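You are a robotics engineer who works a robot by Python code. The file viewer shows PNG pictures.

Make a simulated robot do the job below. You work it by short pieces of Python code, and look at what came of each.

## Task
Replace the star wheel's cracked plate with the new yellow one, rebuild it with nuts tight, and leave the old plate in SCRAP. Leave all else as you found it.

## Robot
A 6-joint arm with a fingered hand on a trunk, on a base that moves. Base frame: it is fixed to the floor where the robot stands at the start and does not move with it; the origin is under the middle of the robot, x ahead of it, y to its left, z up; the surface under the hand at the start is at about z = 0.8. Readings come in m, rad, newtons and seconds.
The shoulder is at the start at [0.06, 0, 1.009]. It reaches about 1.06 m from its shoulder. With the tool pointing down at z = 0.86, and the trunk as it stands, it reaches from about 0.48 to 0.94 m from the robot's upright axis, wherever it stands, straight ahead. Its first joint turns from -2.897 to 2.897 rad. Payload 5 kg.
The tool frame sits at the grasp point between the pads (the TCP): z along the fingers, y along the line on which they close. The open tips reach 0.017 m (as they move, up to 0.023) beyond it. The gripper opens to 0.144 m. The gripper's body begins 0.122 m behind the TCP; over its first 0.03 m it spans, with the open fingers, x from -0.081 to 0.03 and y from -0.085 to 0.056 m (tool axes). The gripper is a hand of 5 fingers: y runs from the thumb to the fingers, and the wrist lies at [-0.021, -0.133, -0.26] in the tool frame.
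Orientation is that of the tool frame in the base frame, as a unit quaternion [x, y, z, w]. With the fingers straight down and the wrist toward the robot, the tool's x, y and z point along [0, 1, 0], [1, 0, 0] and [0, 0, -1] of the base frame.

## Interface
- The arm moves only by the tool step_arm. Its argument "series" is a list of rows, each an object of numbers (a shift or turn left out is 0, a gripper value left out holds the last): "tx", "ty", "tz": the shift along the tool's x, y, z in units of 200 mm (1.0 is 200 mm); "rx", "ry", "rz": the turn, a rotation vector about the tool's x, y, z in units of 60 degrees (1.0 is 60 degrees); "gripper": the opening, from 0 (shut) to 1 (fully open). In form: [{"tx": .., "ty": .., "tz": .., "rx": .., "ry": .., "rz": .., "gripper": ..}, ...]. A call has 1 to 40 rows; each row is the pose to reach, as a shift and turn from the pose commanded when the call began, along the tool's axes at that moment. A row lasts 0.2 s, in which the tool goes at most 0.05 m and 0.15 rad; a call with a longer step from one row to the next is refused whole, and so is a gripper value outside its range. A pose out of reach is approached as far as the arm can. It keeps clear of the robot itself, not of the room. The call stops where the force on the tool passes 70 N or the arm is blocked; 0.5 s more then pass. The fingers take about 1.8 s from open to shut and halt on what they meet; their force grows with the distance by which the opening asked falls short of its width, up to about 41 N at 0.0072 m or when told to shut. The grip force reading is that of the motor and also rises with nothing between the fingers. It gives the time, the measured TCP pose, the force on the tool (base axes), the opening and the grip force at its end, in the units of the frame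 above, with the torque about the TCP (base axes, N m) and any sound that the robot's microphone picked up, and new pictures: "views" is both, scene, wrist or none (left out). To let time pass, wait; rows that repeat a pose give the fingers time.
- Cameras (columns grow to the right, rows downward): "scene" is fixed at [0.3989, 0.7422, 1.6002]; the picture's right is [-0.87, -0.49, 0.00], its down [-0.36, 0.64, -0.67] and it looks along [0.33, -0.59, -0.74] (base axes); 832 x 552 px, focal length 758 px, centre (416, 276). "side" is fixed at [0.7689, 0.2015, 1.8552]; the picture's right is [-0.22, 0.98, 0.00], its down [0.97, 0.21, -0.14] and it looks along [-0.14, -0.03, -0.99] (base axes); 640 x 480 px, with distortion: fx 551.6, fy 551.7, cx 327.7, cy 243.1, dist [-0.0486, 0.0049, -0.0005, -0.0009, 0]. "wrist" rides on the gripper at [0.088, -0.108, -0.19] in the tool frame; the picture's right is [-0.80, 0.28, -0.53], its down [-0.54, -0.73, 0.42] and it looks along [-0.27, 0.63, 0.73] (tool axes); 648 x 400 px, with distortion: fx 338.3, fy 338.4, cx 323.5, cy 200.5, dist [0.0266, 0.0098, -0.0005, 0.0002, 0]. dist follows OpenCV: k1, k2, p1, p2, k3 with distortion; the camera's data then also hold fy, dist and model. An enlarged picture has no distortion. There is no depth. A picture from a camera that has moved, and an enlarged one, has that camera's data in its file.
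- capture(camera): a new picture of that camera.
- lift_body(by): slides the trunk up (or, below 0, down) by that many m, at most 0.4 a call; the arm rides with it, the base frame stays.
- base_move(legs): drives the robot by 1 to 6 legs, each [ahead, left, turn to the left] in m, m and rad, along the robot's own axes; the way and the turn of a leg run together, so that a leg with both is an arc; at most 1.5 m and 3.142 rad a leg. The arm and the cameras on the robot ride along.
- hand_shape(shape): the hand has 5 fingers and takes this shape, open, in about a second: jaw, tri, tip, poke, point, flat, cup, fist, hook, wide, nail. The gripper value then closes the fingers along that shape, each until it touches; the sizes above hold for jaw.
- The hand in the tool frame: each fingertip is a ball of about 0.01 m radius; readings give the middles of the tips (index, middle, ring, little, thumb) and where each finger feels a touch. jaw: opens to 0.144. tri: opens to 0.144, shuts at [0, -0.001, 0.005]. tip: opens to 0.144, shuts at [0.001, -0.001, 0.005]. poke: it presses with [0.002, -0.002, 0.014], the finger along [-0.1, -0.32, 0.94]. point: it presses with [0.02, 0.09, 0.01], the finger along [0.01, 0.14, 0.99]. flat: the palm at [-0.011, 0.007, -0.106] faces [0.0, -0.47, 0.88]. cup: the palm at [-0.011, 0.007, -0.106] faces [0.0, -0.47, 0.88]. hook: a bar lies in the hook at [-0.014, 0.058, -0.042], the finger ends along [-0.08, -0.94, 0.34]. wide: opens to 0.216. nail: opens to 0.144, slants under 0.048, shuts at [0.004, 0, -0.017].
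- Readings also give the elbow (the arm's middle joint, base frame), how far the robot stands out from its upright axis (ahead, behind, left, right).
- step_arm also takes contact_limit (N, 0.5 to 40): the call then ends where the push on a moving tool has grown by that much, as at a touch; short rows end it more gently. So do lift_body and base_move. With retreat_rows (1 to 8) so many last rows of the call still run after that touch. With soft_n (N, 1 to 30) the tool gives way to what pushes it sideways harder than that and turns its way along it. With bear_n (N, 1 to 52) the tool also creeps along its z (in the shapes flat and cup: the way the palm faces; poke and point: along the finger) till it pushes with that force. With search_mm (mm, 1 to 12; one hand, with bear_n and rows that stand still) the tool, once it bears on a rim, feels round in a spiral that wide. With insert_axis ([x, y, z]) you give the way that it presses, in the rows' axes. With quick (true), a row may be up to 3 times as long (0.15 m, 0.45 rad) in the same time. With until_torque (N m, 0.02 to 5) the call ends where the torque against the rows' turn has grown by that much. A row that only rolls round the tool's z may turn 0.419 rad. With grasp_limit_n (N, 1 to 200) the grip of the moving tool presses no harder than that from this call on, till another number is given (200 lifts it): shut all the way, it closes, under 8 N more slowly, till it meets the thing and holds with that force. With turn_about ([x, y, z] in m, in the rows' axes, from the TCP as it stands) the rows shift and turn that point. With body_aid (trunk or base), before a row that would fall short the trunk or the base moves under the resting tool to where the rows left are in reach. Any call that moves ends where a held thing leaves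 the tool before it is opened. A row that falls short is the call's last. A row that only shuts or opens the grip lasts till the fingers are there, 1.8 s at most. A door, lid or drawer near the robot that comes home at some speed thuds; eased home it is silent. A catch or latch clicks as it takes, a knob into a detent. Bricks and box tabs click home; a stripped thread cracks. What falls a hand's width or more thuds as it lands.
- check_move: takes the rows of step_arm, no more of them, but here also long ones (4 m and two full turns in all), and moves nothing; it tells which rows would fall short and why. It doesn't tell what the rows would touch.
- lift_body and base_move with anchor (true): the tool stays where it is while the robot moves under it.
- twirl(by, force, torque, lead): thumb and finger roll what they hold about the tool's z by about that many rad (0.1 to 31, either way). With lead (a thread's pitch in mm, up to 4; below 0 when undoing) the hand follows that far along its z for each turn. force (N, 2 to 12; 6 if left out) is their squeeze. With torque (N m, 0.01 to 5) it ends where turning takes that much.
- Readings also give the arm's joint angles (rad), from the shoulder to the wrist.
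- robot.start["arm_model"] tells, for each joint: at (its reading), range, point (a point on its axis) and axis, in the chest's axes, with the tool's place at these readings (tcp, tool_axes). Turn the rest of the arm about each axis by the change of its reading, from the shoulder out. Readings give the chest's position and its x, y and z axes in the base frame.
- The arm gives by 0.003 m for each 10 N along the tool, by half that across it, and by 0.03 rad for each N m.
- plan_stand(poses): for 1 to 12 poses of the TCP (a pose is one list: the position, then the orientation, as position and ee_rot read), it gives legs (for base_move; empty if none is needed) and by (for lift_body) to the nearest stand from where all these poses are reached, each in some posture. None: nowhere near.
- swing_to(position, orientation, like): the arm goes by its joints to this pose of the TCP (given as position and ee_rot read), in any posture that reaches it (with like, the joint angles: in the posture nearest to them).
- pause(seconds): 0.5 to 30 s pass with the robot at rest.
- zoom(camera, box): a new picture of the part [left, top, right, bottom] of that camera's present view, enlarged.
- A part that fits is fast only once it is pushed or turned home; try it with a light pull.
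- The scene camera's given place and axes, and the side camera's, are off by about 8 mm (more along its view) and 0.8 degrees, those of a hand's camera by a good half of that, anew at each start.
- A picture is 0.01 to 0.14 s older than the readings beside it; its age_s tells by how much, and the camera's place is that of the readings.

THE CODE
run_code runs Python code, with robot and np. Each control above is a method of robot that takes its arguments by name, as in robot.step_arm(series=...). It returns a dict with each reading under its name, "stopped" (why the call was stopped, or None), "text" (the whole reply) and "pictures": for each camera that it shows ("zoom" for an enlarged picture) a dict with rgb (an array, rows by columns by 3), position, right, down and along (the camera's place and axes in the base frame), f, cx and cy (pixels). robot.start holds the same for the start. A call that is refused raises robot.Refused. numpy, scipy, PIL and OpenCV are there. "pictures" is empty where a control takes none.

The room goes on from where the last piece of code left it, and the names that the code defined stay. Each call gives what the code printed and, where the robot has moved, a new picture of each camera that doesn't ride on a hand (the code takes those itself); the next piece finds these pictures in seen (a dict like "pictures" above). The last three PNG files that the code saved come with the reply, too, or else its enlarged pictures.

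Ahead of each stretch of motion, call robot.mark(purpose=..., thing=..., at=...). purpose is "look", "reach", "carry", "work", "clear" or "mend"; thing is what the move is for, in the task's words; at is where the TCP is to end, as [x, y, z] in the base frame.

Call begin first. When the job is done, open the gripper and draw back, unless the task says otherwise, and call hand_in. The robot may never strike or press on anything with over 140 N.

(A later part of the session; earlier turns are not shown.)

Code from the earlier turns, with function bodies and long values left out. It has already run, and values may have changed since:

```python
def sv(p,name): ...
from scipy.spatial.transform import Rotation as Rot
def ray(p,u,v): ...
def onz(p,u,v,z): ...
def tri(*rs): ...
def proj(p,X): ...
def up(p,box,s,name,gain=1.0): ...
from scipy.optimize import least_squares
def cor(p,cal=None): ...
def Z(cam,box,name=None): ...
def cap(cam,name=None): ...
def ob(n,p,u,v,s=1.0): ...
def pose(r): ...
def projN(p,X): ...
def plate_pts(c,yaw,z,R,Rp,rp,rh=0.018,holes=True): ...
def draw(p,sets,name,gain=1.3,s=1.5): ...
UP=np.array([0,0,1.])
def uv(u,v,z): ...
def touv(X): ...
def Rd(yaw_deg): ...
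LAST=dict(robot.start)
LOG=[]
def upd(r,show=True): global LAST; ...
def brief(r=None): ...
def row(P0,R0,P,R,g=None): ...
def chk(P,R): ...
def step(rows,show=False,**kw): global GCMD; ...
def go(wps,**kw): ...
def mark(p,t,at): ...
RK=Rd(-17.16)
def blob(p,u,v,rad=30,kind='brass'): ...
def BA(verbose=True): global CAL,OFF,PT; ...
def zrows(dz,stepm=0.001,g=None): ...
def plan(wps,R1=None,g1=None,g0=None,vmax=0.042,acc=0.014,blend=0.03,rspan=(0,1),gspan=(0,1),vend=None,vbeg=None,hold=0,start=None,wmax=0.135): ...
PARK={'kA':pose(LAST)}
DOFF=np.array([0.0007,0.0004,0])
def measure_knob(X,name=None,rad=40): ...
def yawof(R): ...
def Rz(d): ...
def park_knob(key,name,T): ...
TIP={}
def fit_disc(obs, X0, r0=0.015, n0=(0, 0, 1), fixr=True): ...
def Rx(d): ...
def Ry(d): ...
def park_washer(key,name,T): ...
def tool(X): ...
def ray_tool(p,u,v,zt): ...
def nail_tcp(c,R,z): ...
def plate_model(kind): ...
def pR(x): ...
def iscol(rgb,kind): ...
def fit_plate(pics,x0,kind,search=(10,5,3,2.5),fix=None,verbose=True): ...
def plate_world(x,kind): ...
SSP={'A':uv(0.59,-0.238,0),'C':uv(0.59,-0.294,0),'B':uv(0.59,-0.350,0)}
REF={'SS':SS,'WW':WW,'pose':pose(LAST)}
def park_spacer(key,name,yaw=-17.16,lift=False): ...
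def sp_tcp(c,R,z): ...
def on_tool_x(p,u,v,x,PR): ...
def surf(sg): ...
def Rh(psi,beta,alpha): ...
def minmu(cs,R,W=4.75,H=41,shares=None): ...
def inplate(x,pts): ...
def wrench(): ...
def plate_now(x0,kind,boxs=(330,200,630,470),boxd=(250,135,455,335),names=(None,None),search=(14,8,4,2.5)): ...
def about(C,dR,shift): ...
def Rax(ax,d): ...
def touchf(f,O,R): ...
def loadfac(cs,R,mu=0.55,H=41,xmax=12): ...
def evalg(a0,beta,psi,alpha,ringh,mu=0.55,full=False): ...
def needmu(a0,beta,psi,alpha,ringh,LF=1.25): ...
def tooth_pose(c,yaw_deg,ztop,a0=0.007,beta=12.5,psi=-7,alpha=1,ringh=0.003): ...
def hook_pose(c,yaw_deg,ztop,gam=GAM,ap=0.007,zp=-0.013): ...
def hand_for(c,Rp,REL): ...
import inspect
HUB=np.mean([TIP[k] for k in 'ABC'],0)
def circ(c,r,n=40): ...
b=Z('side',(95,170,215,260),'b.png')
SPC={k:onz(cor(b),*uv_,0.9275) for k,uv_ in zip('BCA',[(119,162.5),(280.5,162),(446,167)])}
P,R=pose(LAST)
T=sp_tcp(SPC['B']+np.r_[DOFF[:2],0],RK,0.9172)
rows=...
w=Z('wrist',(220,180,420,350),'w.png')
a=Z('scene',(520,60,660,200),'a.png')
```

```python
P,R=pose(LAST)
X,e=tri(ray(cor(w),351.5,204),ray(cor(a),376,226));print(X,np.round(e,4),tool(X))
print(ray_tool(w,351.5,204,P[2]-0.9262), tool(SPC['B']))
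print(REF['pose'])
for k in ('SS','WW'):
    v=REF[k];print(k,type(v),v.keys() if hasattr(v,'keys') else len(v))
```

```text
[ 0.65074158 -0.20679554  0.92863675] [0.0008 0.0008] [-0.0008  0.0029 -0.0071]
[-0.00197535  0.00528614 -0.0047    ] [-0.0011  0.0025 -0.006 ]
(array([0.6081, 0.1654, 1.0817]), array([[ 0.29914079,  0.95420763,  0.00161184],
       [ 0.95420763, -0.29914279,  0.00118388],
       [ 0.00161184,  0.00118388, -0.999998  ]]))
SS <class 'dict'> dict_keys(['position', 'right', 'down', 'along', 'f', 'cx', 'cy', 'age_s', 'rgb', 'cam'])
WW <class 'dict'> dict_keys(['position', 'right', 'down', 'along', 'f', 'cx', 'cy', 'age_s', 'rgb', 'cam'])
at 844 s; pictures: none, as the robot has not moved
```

```python
def grab_spacer(t):
    P,R=pose(LAST)
    T=P+R@np.array([t[0]+0.002,t[1]-0.001,0]);T[2]=0.9172
    mark('reach','spacer',T)
    rows=[row(P,R,(P+T)/2,R,0.33),row(P,R,T,R,0.29),row(P,R,T,R,0.24)]+[row(P,R,T,R,0.0)]*3
    r=step(rows,grasp_limit_n=15);print(r['text'].split('touch')[1].split('\n')[0])
    return r
def carry_spacer(k,yaw):
    P,R=pose(LAST);R1=Rd(yaw)
    T=sp_tcp(TIP[k]+np.r_[DOFF[:2],0],R1,1.080)
    mark('carry','spacer',np.r_[T[:2],0.9515])
    return go([np.r_[P[:2],1.085],np.r_[T[:2],1.105],T],R1=R1,vmax=0.042,acc=0.011,blend=[0.065,0.022],rspan=(0.25,0.85),vbeg=(0.008,0.008),vend=(0.012,0.006),hold=1)
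r=grab_spacer([-0.001,0.0032])
if r['grip_force']>10 and 0.018<r['opening']<0.032:
    r=carry_spacer('B',-12)
    print(r['text'])
    w=Z('wrist',(200,200,400,370),'w.png');a=Z('scene',(420,190,570,340),'a.png');b=Z('side',(330,160,440,250),'b.png')
```

```text
t 847.1 P [ 0.652  -0.2033  0.9153] yaw -17.2 zax [ 0.008  0.003 -1.   ] F [0.2, 0.0, 0.1] T [0.04, 0.03, 0.01] op 0.0248 gf 5.2 stop None
: [-, [-0.0094, 0.0019, 0.0072], -, -, -]
at 847 s; pictures: scene, side
```

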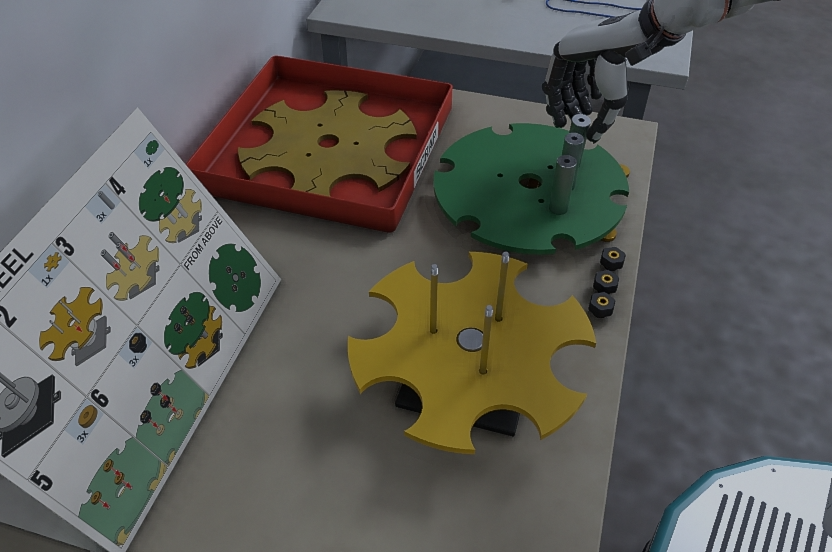

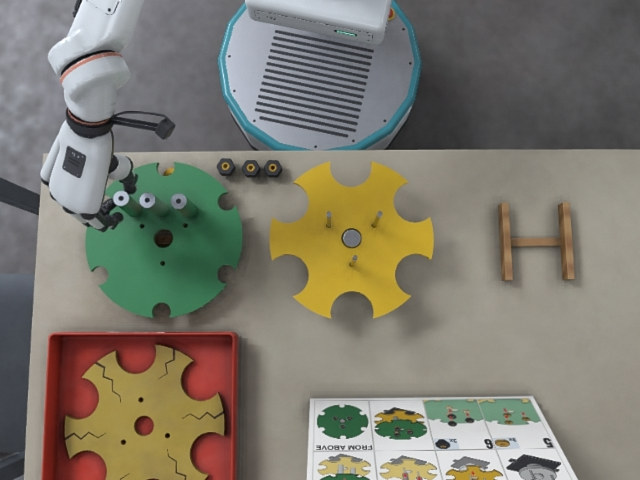

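```python
print(LAST['text'])
w=Z('wrist',(220,180,420,350),'w.png');a=Z('scene',(520,60,660,200),'a.png');b=Z('side',(70,160,190,250),'b.png')
for L in LOG:
    if L.get('shape')=='jaw' and L['grip_force']>8 and L['opening']<0.04: print(L['clock'],L['position'],L['opening'],L['grip_force'],L['fingertips'],L.get('touch'))
```

```text
clock: 847.1
position: [0.652, -0.2033, 0.9153]
ee_rot: [0.805, 0.593, 0.004, 0.001]
ft_force: [0.2, 0.0, 0.1]
mean force: [-0.05, -0.14, 0.04]
wrist_torque: [0.04, 0.03, 0.01]
opening: 0.0248
grip_force: 5.2
shape: jaw
fingertips: [[0.0081, 0.027, 0.0057], [-0.0166, 0.0108, 0.0058], [-0.0389, 0.0143, 0.0007], [-0.0594, 0.0155, -0.0169], [-0.0001, -0.029, 0.0037]]
touch: [-, [-0.0094, 0.0019, 0.0072], -, -, -]
joint angles: [0.386, 0.222, 0.0, 1.869, 0.019, 0.468, -0.311]
elbow: [0.1678, -0.0458, 1.3444]
joints allow a turn about the tool's z of: [0.0, 0.0]
trunk travel left (down, up): [-0.418, 0.172]
robot x, y, heading: [-0.0038, 0.0039, 0.002]
stands out: [0.719, 0.319, 0.319, 0.319]
chest position: [0.0006, -0.0001, 1.0079]
chest axes: [[1.0, 0.0, -0.001], [0.0, 1.0, 0.0001], [0.001, -0.0001, 1.0]]
682.3 [0.6065, 0.164, 0.9514] 0.0198 15.2 [[0.0085, 0.0204, 0.0047], [-0.0162, 0.0178, 0.0054], [-0.0394, 0.0145, -0.0003], [-0.061, 0.0168, -0.0165], [0.0012, -0.0198, 0.0033]] [[0.0042, 0.0146, 0.0041], [-0.0112, 0.01, 0.0043], None, None, [0.001, -0.0111, 0.0044]]
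684.8 [0.6081, 0.1654, 1.0817] 0.0195 15.3 [[0.0085, 0.0204, 0.0047], [-0.0155, 0.0172, 0.0062], [-0.0394, 0.0145, -0.0003], [-0.061, 0.0168, -0.0165], [0.0012, -0.0198, 0.0033]] [[0.0036, 0.0146, 0.0053], [-0.0106, 0.0124, 0.0061], None, None, [0.0011, -0.011, 0.0038]]
688.3 [0.6316, -0.0978, 0.9271] 0.0198 15.0 [[0.0085, 0.0204, 0.0047], [-0.015, 0.017, 0.0045], [-0.0394, 0.0145, -0.0003], [-0.061, 0.0168, -0.0165], [0.0012, -0.0198, 0.0033]] [[0.0038, 0.0155, 0.0051], [-0.01, 0.0115, 0.006], None, None, [0.0016, -0.0111, 0.0046]]
691.3 [0.63, -0.0985, 0.9163] 0.0191 14.6 [[0.0085, 0.0204, 0.0047], [-0.0151, 0.0173, 0.0051], [-0.0394, 0.0145, -0.0003], [-0.061, 0.0168, -0.0165], [-0.0001, -0.02, 0.0038]] [[0.003, 0.0144, 0.0051], [-0.0103, 0.012, 0.0042], None, None, [-0.0004, -0.0109, 0.004]]
700.1 [0.6662, 0.22, 0.9505] 0.0192 10.7 [[0.0092, 0.0221, 0.0062], [-0.0156, 0.0158, 0.0059], [-0.039, 0.0149, 0.0], [-0.0614, 0.0165, -0.0169], [0.0004, -0.0198, 0.0038]] [[0.0049, 0.0155, 0.006], [-0.009, 0.0117, 0.0047], None, None, [-0.0023, -0.0107, 0.0041]]
705.8 [0.6386, -0.1536, 0.9263] 0.0176 14.5 [[0.009, 0.021, 0.0051], [-0.0156, 0.0158, 0.0059], [-0.039, 0.0149, 0.0], [-0.0614, 0.0165, -0.0169], [0.0002, -0.0184, 0.0037]] [[0.0049, 0.0147, 0.0047], [-0.009, 0.0121, 0.0054], None, None, [-0.0021, -0.0108, 0.0037]]
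708.9 [0.6387, -0.1548, 0.9155] 0.0176 15.3 [[0.0093, 0.0213, 0.0048], [-0.0156, 0.0158, 0.0059], [-0.039, 0.0149, 0.0], [-0.0614, 0.0165, -0.0169], [0.0002, -0.0184, 0.0037]] [[0.0058, 0.0151, 0.0053], [-0.009, 0.0109, 0.0045], None, None, [-0.0026, -0.011, 0.0039]]
719.0 [0.5862, 0.2463, 0.9521] 0.0194 10.6 [[0.0083, 0.021, 0.0064], [-0.0158, 0.0176, 0.0049], [-0.0393, 0.0154, 0.0005], [-0.0595, 0.0169, -0.0169], [0.0, -0.0205, 0.0034]] [[0.0072, 0.0141, 0.0061], [-0.0108, 0.0101, 0.0042], None, None, [0.0021, -0.0105, 0.0034]]
724.9 [0.6535, -0.2095, 0.9271] 0.0184 15.0 [[0.0092, 0.0223, 0.0058], [-0.0149, 0.016, 0.0045], [-0.0393, 0.0154, 0.0005], [-0.0595, 0.0169, -0.0169], [0.0003, -0.0191, 0.0027]] [[0.0064, 0.0154, 0.005], [-0.0083, 0.0105, 0.0047], None, None, [0.002, -0.0101, 0.0039]]
727.4 [0.6519, -0.2101, 0.9198] 0.0174 15.9 [[0.0092, 0.0223, 0.0058], [-0.0149, 0.016, 0.0045], [-0.0393, 0.0154, 0.0005], [-0.0595, 0.0169, -0.0169], [0.0013, -0.0191, 0.0047]] [[0.008, 0.0156, 0.0051], [-0.0084, 0.0094, 0.0048], None, None, [0.0023, -0.0098, 0.0038]]
at 847 s; pictures: w.png, a.png, b.png
```

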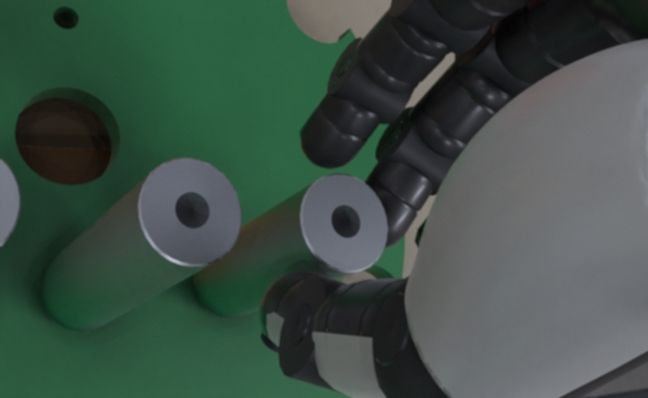

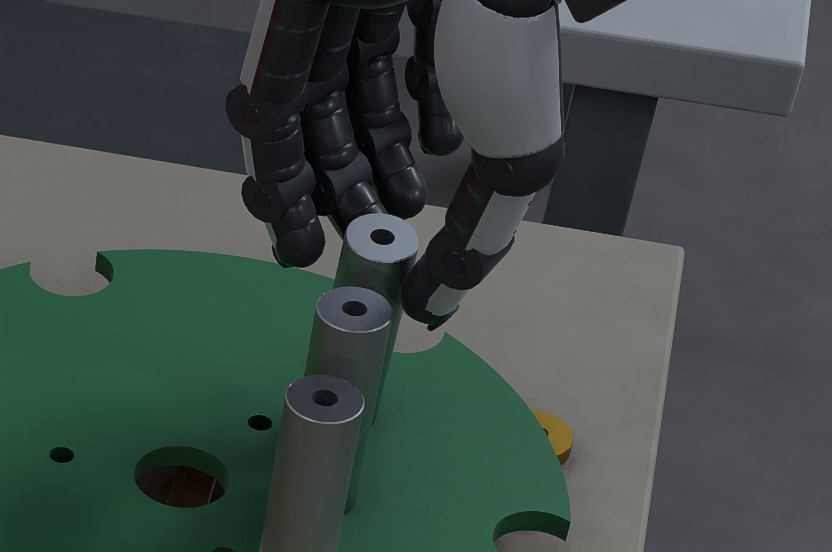

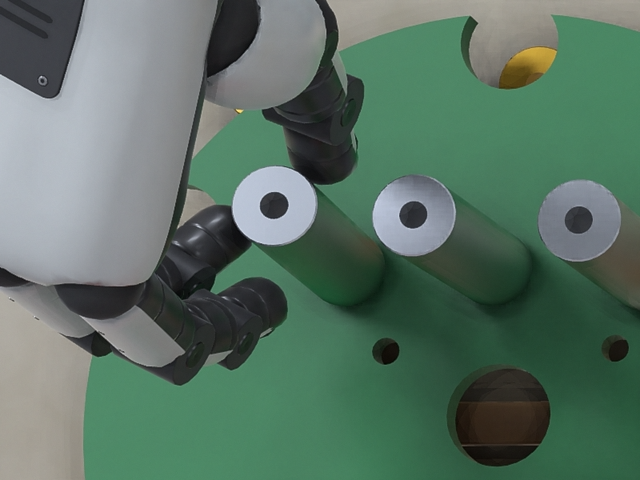

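```python
P,R=pose(LAST)
mark('mend','spacer',P)
r=step([{'gripper':0.26},{'gripper':0.33}],show=True)
w=Z('wrist',(220,180,420,350),'w.png');a=Z('scene',(520,60,660,200),'a.png');b=Z('side',(70,160,190,250),'b.png')
```

```text
clock: 848.4
position: [0.652, -0.2032, 0.9153]
ee_rot: [0.805, 0.594, 0.003, 0.001]
ft_force: [0.3, 0.1, -0.6]
mean force: [0.02, 0.15, 0.27]
wrist_torque: [-0.02, -0.01, -0.03]
opening: 0.0464
grip_force: 0.1
shape: jaw
fingertips: [[0.0094, 0.033, 0.0054], [-0.0162, 0.033, 0.0041], [-0.0384, 0.0342, 0.0001], [-0.061, 0.0374, -0.0173], [0.0004, -0.0342, 0.0045]]
joint angles: [0.386, 0.222, 0.0, 1.869, 0.019, 0.469, -0.311]
elbow: [0.1678, -0.0458, 1.3444]
joints allow a turn about the tool's z of: [0.0, 0.0]
trunk travel left (down, up): [-0.418, 0.172]
robot x, y, heading: [-0.0038, 0.0039, 0.002]
stands out: [0.733, 0.319, 0.319, 0.319]
chest position: [0.0006, -0.0001, 1.0079]
chest axes: [[1.0, 0.0, -0.001], [0.0, 1.0, 0.0001], [0.001, -0.0001, 1.0]]
at 848 s; pictures: scene, side, w.png, a.png, b.png
```

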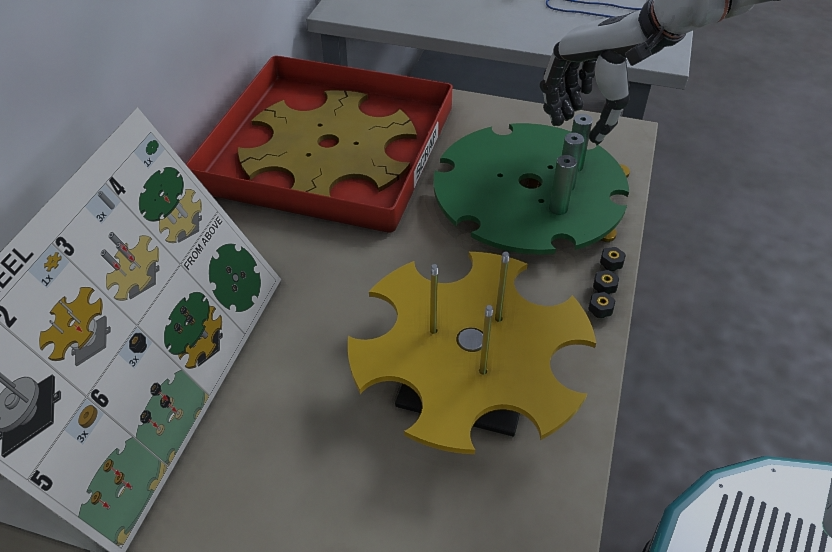

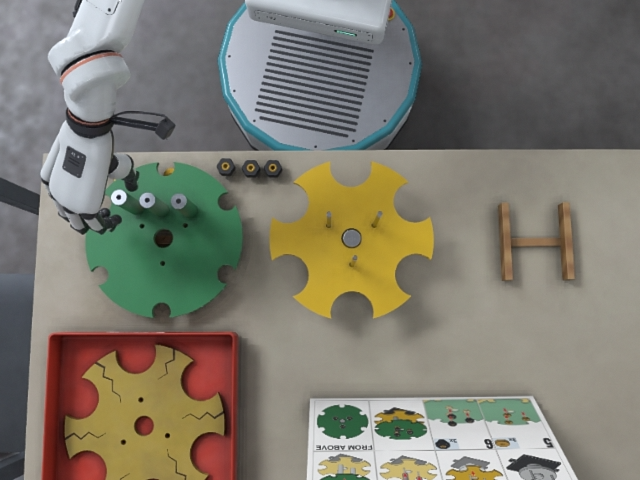

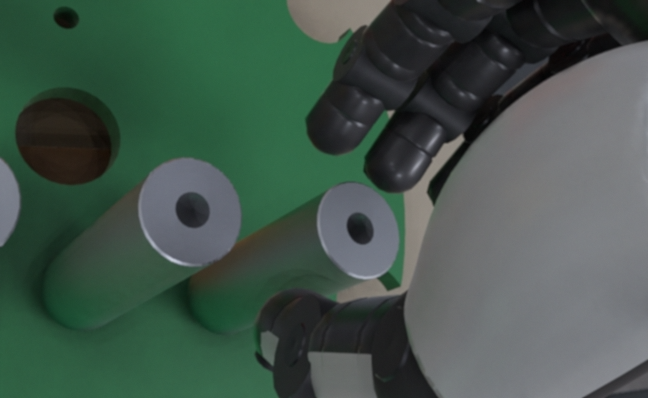

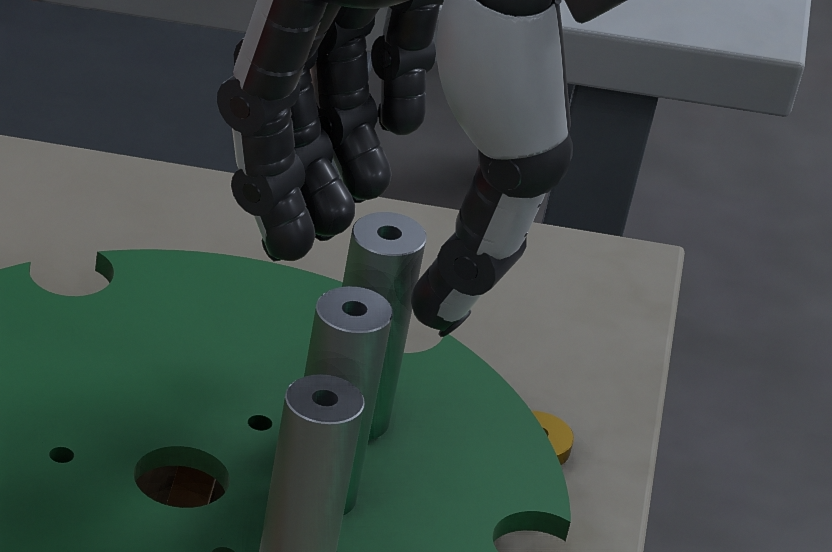

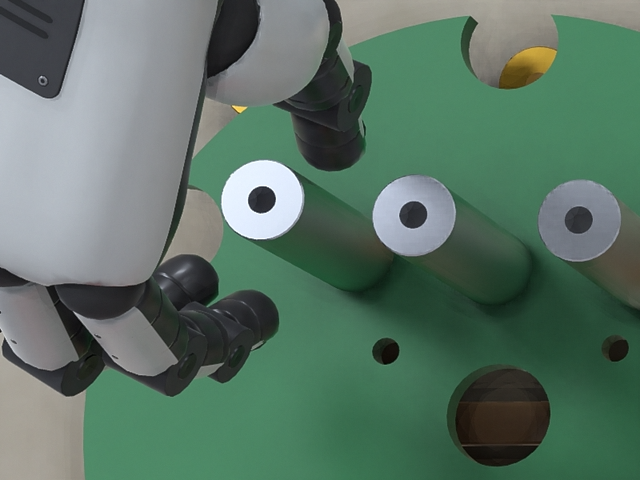

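```python
X,e=tri(ray(cor(w),360,228),ray(cor(a),389.5,233),ray(cor(b),262,199.5));t=tool(X);print(X,np.round(e,4),t)
def grab_spacer(t):
    P,R=pose(LAST)
    T=P+R@np.array([t[0]+0.002,t[1]-0.001,0]);T[2]=0.9172
    mark('reach','spacer',T)
    step([row(P,R,(P+T)/2,R),row(P,R,T,R),row(P,R,T,R)])
    r=step([{'gripper':0.0}]*4,grasp_limit_n=15);print(r['fingertips'],r.get('touch'))
    return r
r=grab_spacer(t)
w=Z('wrist',(220,180,420,350),'w.png');a=Z('scene',(520,60,660,200),'a.png');b=Z('side',(70,160,190,250),'b.png')
```

```text
[ 0.64482648 -0.20482601  0.9292619 ] [0.0014 0.0012 0.0002] [-0.0036 -0.0063 -0.014 ]
t 849.2 P [ 0.6437 -0.2036  0.9179] yaw -17.2 zax [ 0.009  0.002 -1.   ] F [-0.4, -0.5, 0.0] T [0.0, 0.02, -0.03] op 0.0464 gf 0.1 stop None
t 851.5 P [ 0.6436 -0.2036  0.9176] yaw -17.2 zax [ 0.006  0.002 -1.   ] F [0.1, 1.0, 0.3] T [-0.01, -0.03, -0.01] op 0.0154 gf 13.2 stop None
[[0.0091, 0.0149, 0.0056], [-0.0148, 0.0169, 0.0065], [-0.0388, 0.0107, -0.0003], [-0.0593, 0.0129, -0.0173], [0.0001, -0.0231, 0.0036]] [[0.0046, 0.0093, 0.0059], [-0.0118, 0.01, 0.0058], None, None, [-0.002, -0.0136, 0.0046]]
at 852 s; pictures: scene, side, w.png, a.png, b.png
```

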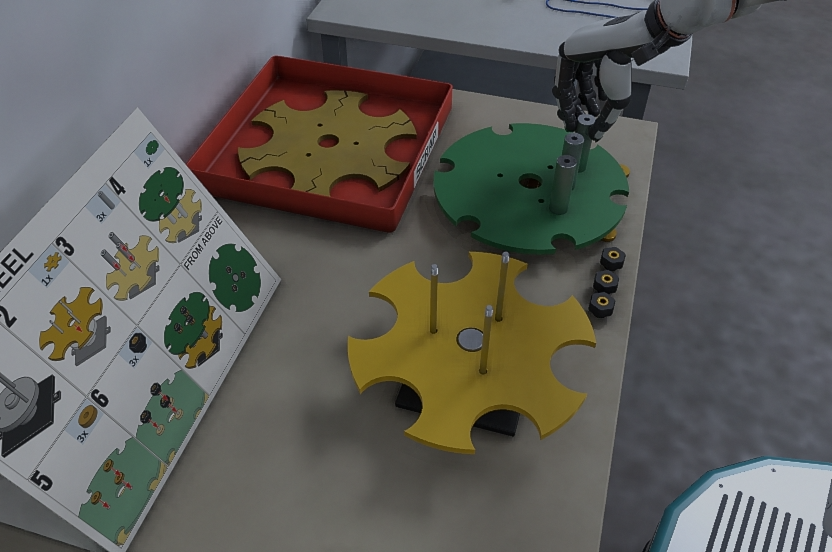

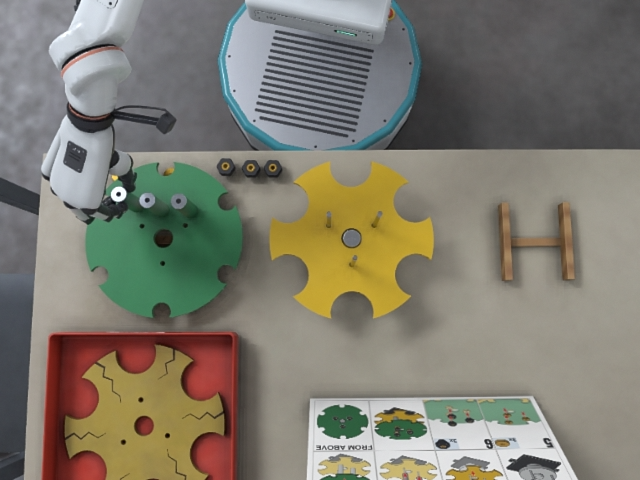

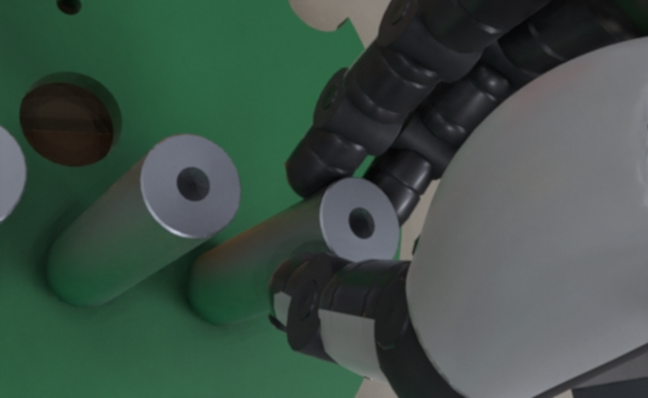

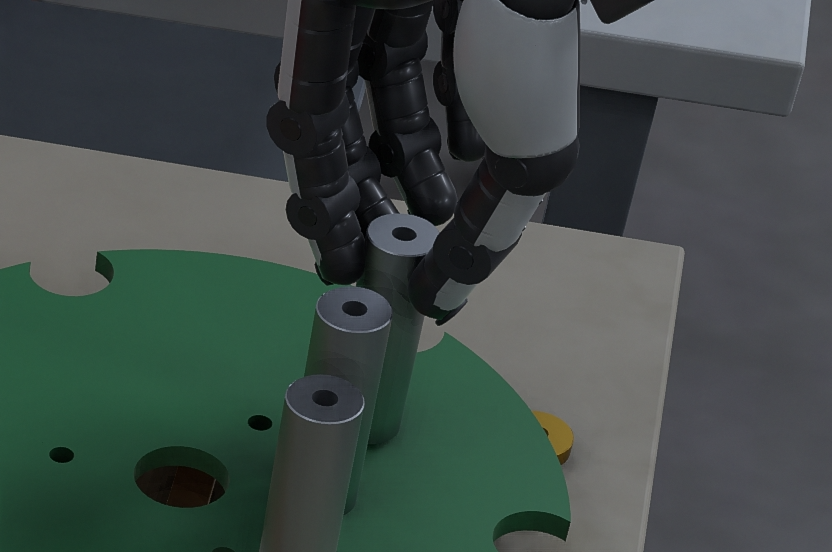

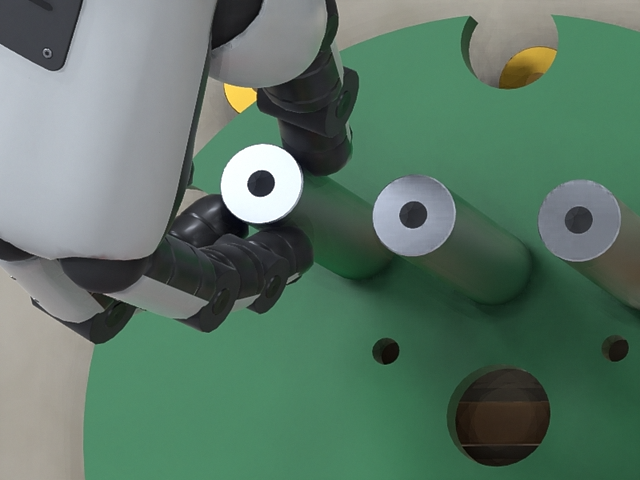

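```python
r=carry_spacer('B',-12)
print(r['text'])
w=Z('wrist',(200,200,400,370),'w.png');a=Z('scene',(420,190,570,340),'a.png');b=Z('side',(330,160,440,250),'b.png')
```

```text
t 856.6 P [0.5884 0.2458 1.0815] yaw -12.2 zax [-0.002 -0.001 -1.   ] F [0.0, -0.2, -1.9] T [0.01, -0.03, -0.03] op 0.012 gf 14.9 stop None
clock: 856.6
position: [0.5884, 0.2458, 1.0815]
ee_rot: [0.778, 0.628, -0.001, 0.0]
ft_force: [0.0, -0.2, -1.9]
wrist_torque: [0.01, -0.03, -0.03]
opening: 0.012
grip_force: 14.9
shape: jaw
fingertips: [[0.0094, 0.0096, 0.0042], [-0.0157, 0.0191, 0.0071], [-0.0391, 0.0086, 0.0004], [-0.0597, 0.0122, -0.0171], [0.0012, -0.0204, 0.0041]]
touch: [[0.0019, 0.0072, 0.0045], [-0.0128, 0.0105, 0.0056], -, -, [-0.0031, -0.0118, 0.0047]]
joint angles: [-0.569, 0.045, 0.0, 1.662, -0.848, 1.185, 0.644]
elbow: [0.1072, 0.03, 1.3592]
joints allow a turn about the tool's z of: [1.396, -2.443]
trunk travel left (down, up): [-0.418, 0.172]
robot x, y, heading: [-0.0038, 0.0039, 0.002]
stands out: [0.66, 0.319, 0.376, 0.319]
chest position: [0.0005, 0.001, 1.0087]
chest axes: [[1.0, 0.0, -0.0008], [0.0, 1.0, -0.001], [0.0008, 0.001, 1.0]]
at 857 s; pictures: scene, side, w.png, a.png, b.png
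```

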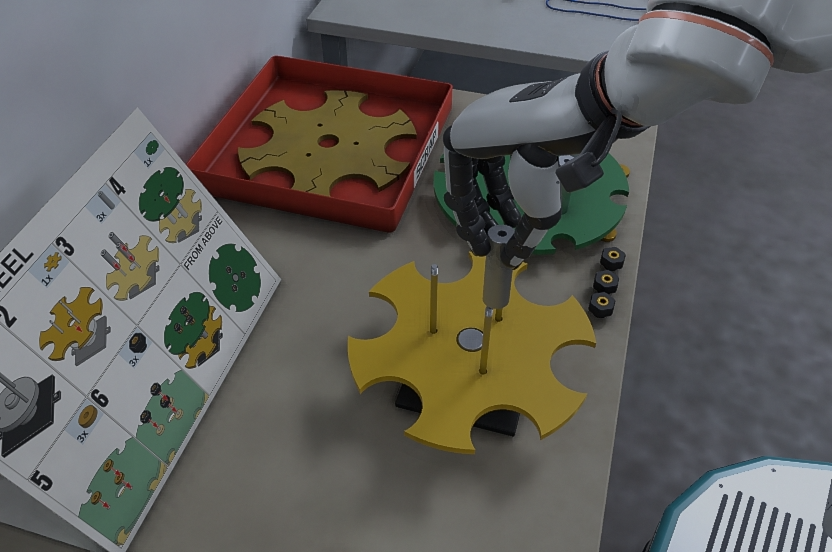

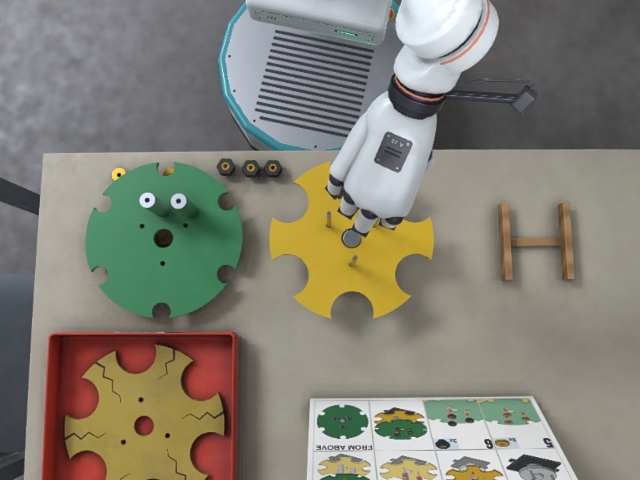

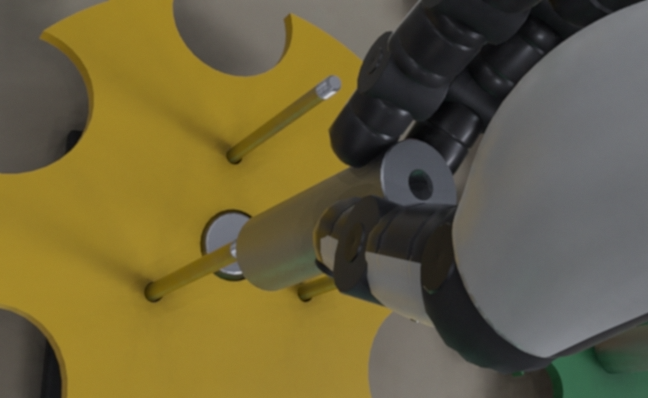

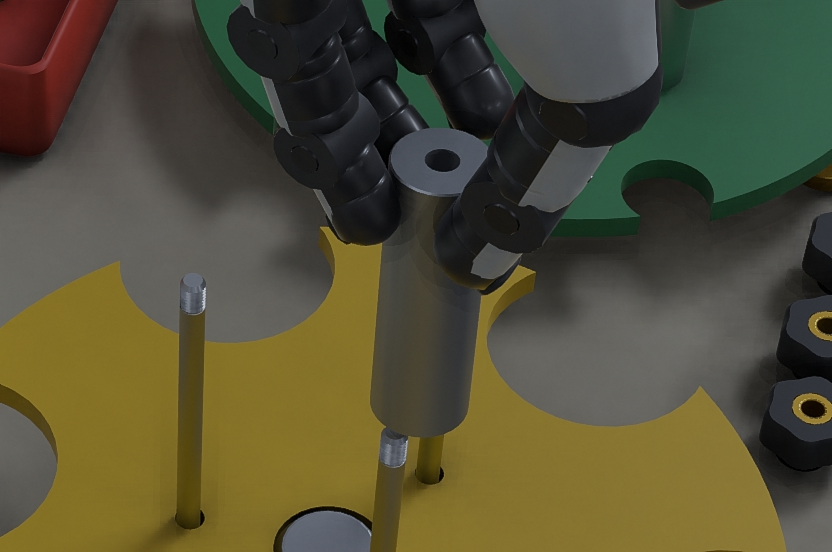

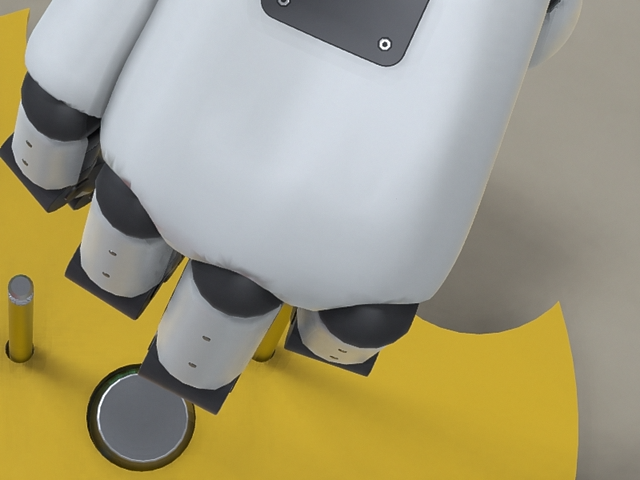

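```python
from scipy.ndimage import gaussian_filter, map_coordinates
RS=0.0135
def cyl_pts(top,bot,cam,n=24,side=(0.35,0.97)):
    # silhouette points and outward 3D normals of the lower part of a cylinder, as seen from cam
    ax=(top-bot)/np.linalg.norm(top-bot);v=cam-bot;vp=v-ax*(v@ax);dist=np.linalg.norm(vp);e1=vp/dist;e2=np.cross(ax,e1)
    th0=np.arccos(RS/dist);X=[];N=[]
    for s in (1,-1):
        nn=np.cos(th0)*e1+s*np.sin(th0)*e2
        for f in np.linspace(*side,14): X.append(top+(bot-top)*f+RS*nn);N.append(nn)
    for th in np.linspace(-th0*0.92,th0*0.92,n):
        nn=np.cos(th)*e1+np.sin(th)*e2;X.append(bot+RS*nn);N.append(-ax*np.cos(th)*1.0+nn*abs(np.sin(th))*0.0+e2*np.sin(th))
    return np.array(X),np.array(N)
def ring(c,ax,r,n=30):
    e1=np.cross(ax,[1,0,0]);e1/=np.linalg.norm(e1);e2=np.cross(ax,e1)
    return np.array([c+r*(np.cos(t)*e1+np.sin(t)*e2) for t in np.linspace(0,2*np.pi,n,endpoint=False)])
def fit_cyl(pics,tops,top0,bot0,search=(14,7,4)):
    qs=[cor(p) for p in pics];ims=[gaussian_filter(np.asarray(p['rgb']).astype(float),(0.8,0.8,0)) for p in pics]
    def un(x):
        top=x[:3];d=np.r_[x[3:5],-1.0];return top,top+0.09*d/np.linalg.norm(d)
    x=np.r_[top0,(bot0-top0)[:2]/0.09]
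    def samp(im,L): return np.stack([map_coordinates(im[...,c],[L[...,1],L[...,0]],order=1,mode='nearest') for c in range(3)],-1)
    for S in search:
        data=[]
        for q,im in zip(qs,ims):
            top,bot=un(x);X,N=cyl_pts(top,bot,q['position']);u=projN(q,X)
            t=np.zeros_like(u)
            for sl in (slice(0,14),slice(14,28),slice(28,None)): t[sl]=np.gradient(u[sl],axis=0)
            t/=np.linalg.norm(t,axis=1)[:,None];n=np.c_[t[:,1],-t[:,0]]
            s=np.arange(-S,S+.01,.25);L=u[:,None]+s[None,:,None]*n[:,None]
            g=np.linalg.norm(samp(im,L-1.2*n[:,None])-samp(im,L+1.2*n[:,None]),axis=-1)
            j=g.argmax(1);ok=(g.max(1)>6)&(j>0)&(j<len(s)-1)
            data.append((q,ok,L[np.arange(len(j)),j],n,q['f']/np.linalg.norm(bot-q['position'])/1000))
        def f(x):
            top,bot=un(x);r=[]
            for (q,ok,E,n,sc),tp in zip(data,tops):
                r.append((np.sum((projN(q,cyl_pts(top,bot,q['position'])[0])-E)*n,1)/sc)[ok])
                if tp is not None: r+= [(proj(q,top)-tp)/sc]*5
            return np.concatenate(r)
        sol=least_squares(f,x,x_scale=[.001]*3+[.01]*2,loss='cauchy',f_scale=0.25+0.03*S);x=sol.x
    top,bot=un(x);print('top',top.round(4),'bot',bot.round(4),'lean deg',np.degrees(x[3:5]).round(2),'med',np.median(np.abs(sol.fun)).round(2))
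    return top,bot
def show_cyl(p,top,bot,name):
    ax=(top-bot)/0.09
    studs=np.vstack([circ(TIP[k],0.003,16) for k in 'ABC']+[circ(np.r_[TIP[k][:2],0.8718],0.004,16) for k in 'ABC'])
    draw(p,[np.vstack([cyl_pts(top,bot,cor(p)['position'])[0],ring(top,ax,RS),ring(top,ax,0.0046,14)]),studs],name,1.5)
top0,e=tri(ray(cor(w),420,184),ray(cor(a),442,160));print(top0,e,tool(top0))
top,bot=fit_cyl([a,w],[(442,160),(420,184)],top0,top0-UP*0.09)
print(tool(top),tool(bot),(bot-TIP['B'])*1000)
show_cyl(a,top,bot,'a.png');show_cyl(w,top,bot,'w.png')
```

```text
[0.58486112 0.23629381 1.09048529] [np.float64(0.000411085386380483), np.float64(0.00041108538638062926)] [-0.0101 -0.0015 -0.009 ]
top [0.5849 0.2366 1.0907] bot [0.5817 0.2414 1.0009] lean deg [-2.06  3.1 ] med 0.34
[-0.0098 -0.0015 -0.0092] [-0.0056 -0.0056  0.0806] [-6.0923317  -1.63561812 13.70748281]
at 857 s; pictures: a.png, w.png
```

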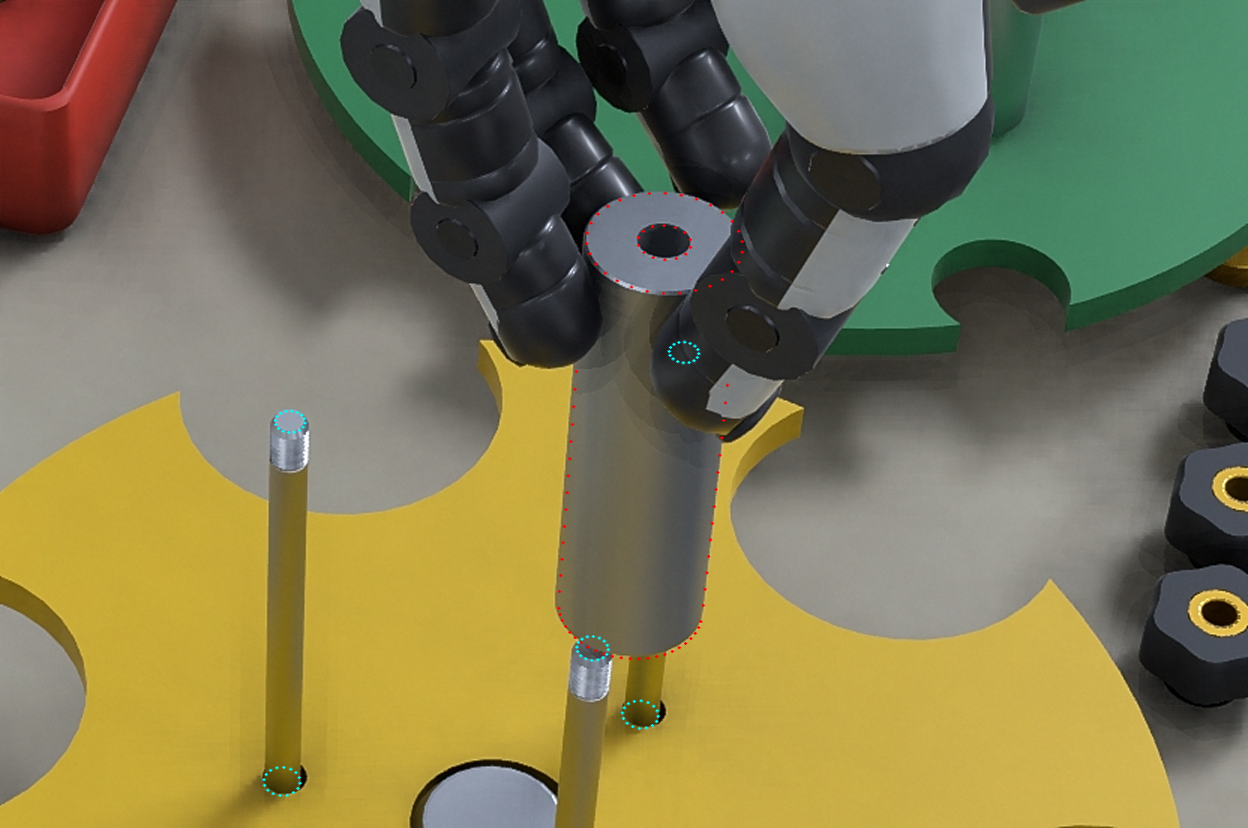

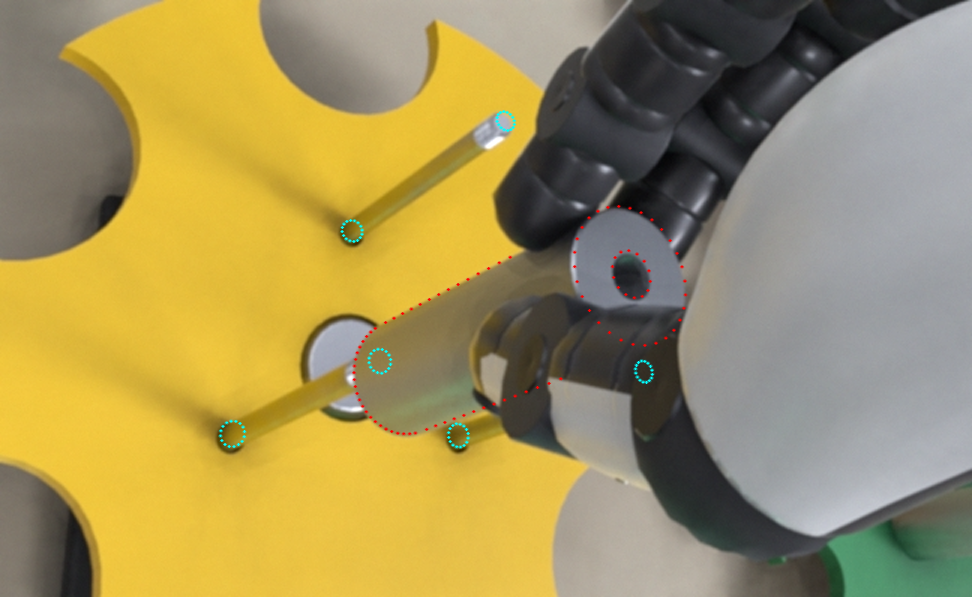

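```python
def align_spacer(k,top,bot,gap=0.0035,lean=True):
    P,R=pose(LAST);ax=(top-bot)/0.09
    wv=np.cross(ax,UP);dR=Rot.from_rotvec(wv/np.linalg.norm(wv)*np.arcsin(np.linalg.norm(wv))).as_matrix() if lean else np.eye(3)
    tgt=TIP[k]+UP*gap
    P1=tgt+dR@(P-bot);R1=dR@R
    mark('carry','spacer',np.r_[P1[:2],0.9515])
    rows=[]
    for f in (0.3,0.65,0.9,1.0,1.0):
        Rf=Rot.from_rotvec(Rot.from_matrix(dR).as_rotvec()*min(1,f*1.3)).as_matrix()
        bf=bot+(tgt-bot)*np.array([min(1,f*1.3),min(1,f*1.3),f])
        rows.append(row(P,R,bf+Rf@(P-bot),Rf@R))
    return step(rows)
TT,TB=tool(top),tool(bot)
r=align_spacer('B',top,bot);print(r['fingertips'],r.get('touch'))
P,R=pose(LAST)
w=Z('wrist',(200,200,400,370));a=Z('scene',(420,190,570,340))
show_cyl(a,P+R@TT,P+R@TB,'a.png');show_cyl(w,P+R@TT,P+R@TB,'w.png')
```

```text
t 857.8 P [0.5922 0.2518 1.073 ] yaw -12.3 zax [ 0.03  -0.05  -0.998] F [0.0, 0.0, -1.3] T [0.02, 0.0, 0.01] op 0.0116 gf 15.1 stop None
[[0.0094, 0.0096, 0.0042], [-0.0157, 0.0191, 0.0071], [-0.0391, 0.0086, 0.0004], [-0.0597, 0.0122, -0.0171], [-0.0005, -0.02, 0.0044]] [[0.0018, 0.0065, 0.005], [-0.0132, 0.011, 0.0053], None, None, [-0.0035, -0.0122, 0.0054]]
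at 858 s; pictures: scene, side, a.png, w.png
```

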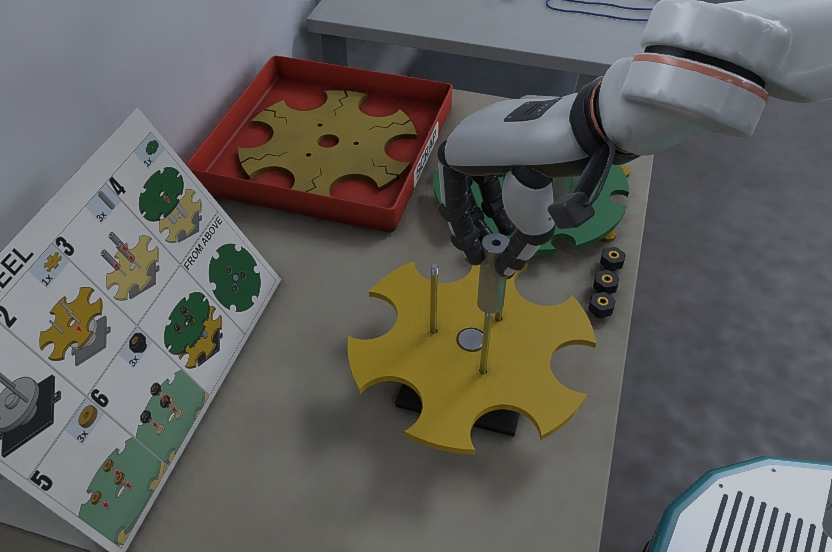

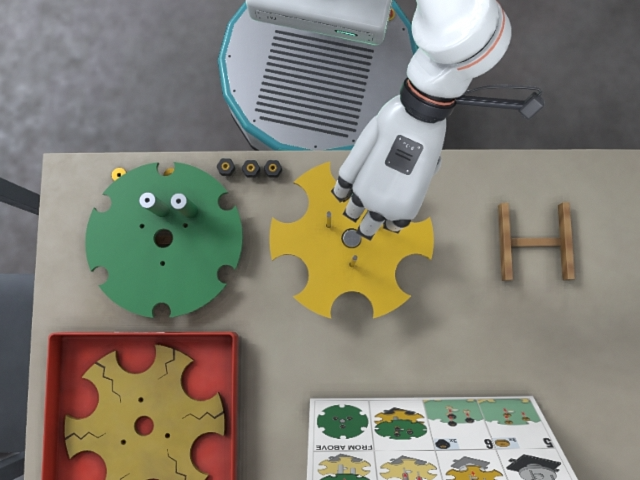

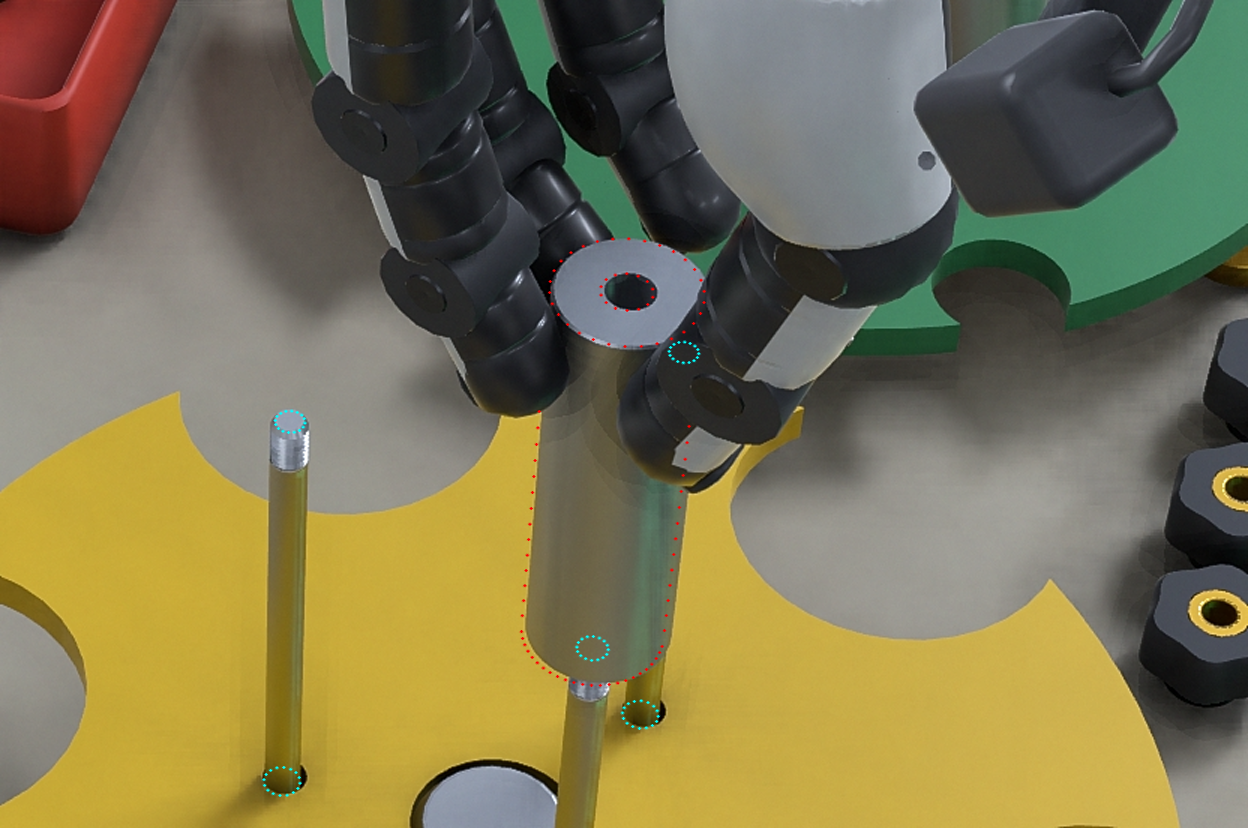

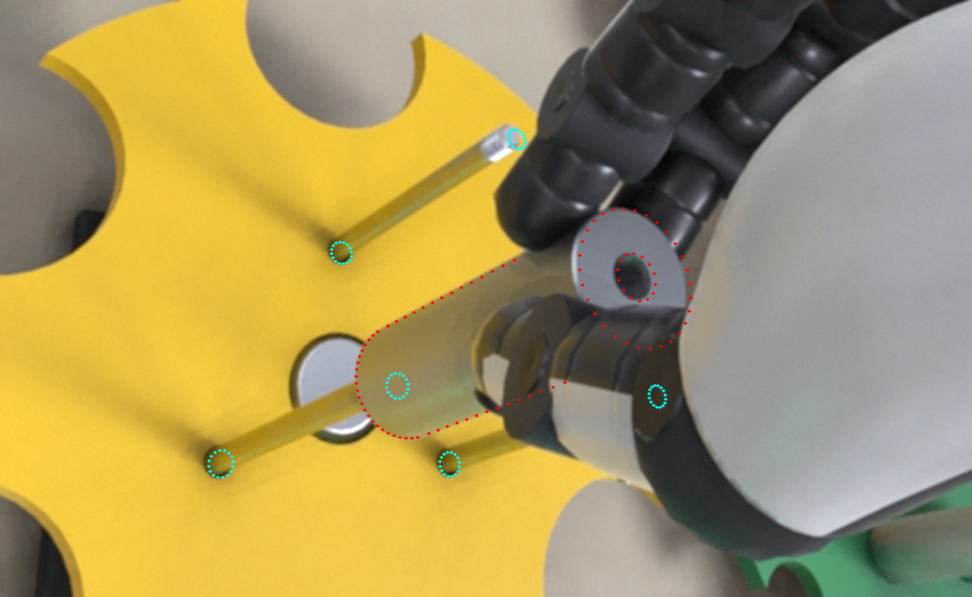

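```python
def shifted(p,du,dv):
    q=dict(p);q['cx']=p['cx']+du;q['cy']=p['cy']+dv;return q
for ww in (w,shifted(w,-3,-2)):
    top,bot=fit_cyl([a,ww],[(630.5/1.5-.17,292/1.5-.17),(632/1.5-.17,277/1.5-.17)],P+R@TT,P+R@TB,search=(8,5,3))
    print(((bot-TIP['B'])*1000).round(1))
b=Z('side',(345,185,415,240));show_cyl(b,top,bot,'b.png')
a2=Z('scene',(465,280,520,335));show_cyl(a2,top,bot,'a.png')
```

```text
top [0.586  0.247  1.0866] bot [0.5864 0.2455 0.9966] lean deg [ 0.29 -0.94] med 0.09
[-1.3  2.4  9.4]
top [0.5875 0.2434 1.0831] bot [0.5872 0.2429 0.9931] lean deg [-0.19 -0.35] med 0.14
[-0.6 -0.2  5.9]
at 858 s; pictures: b.png, a.png
```

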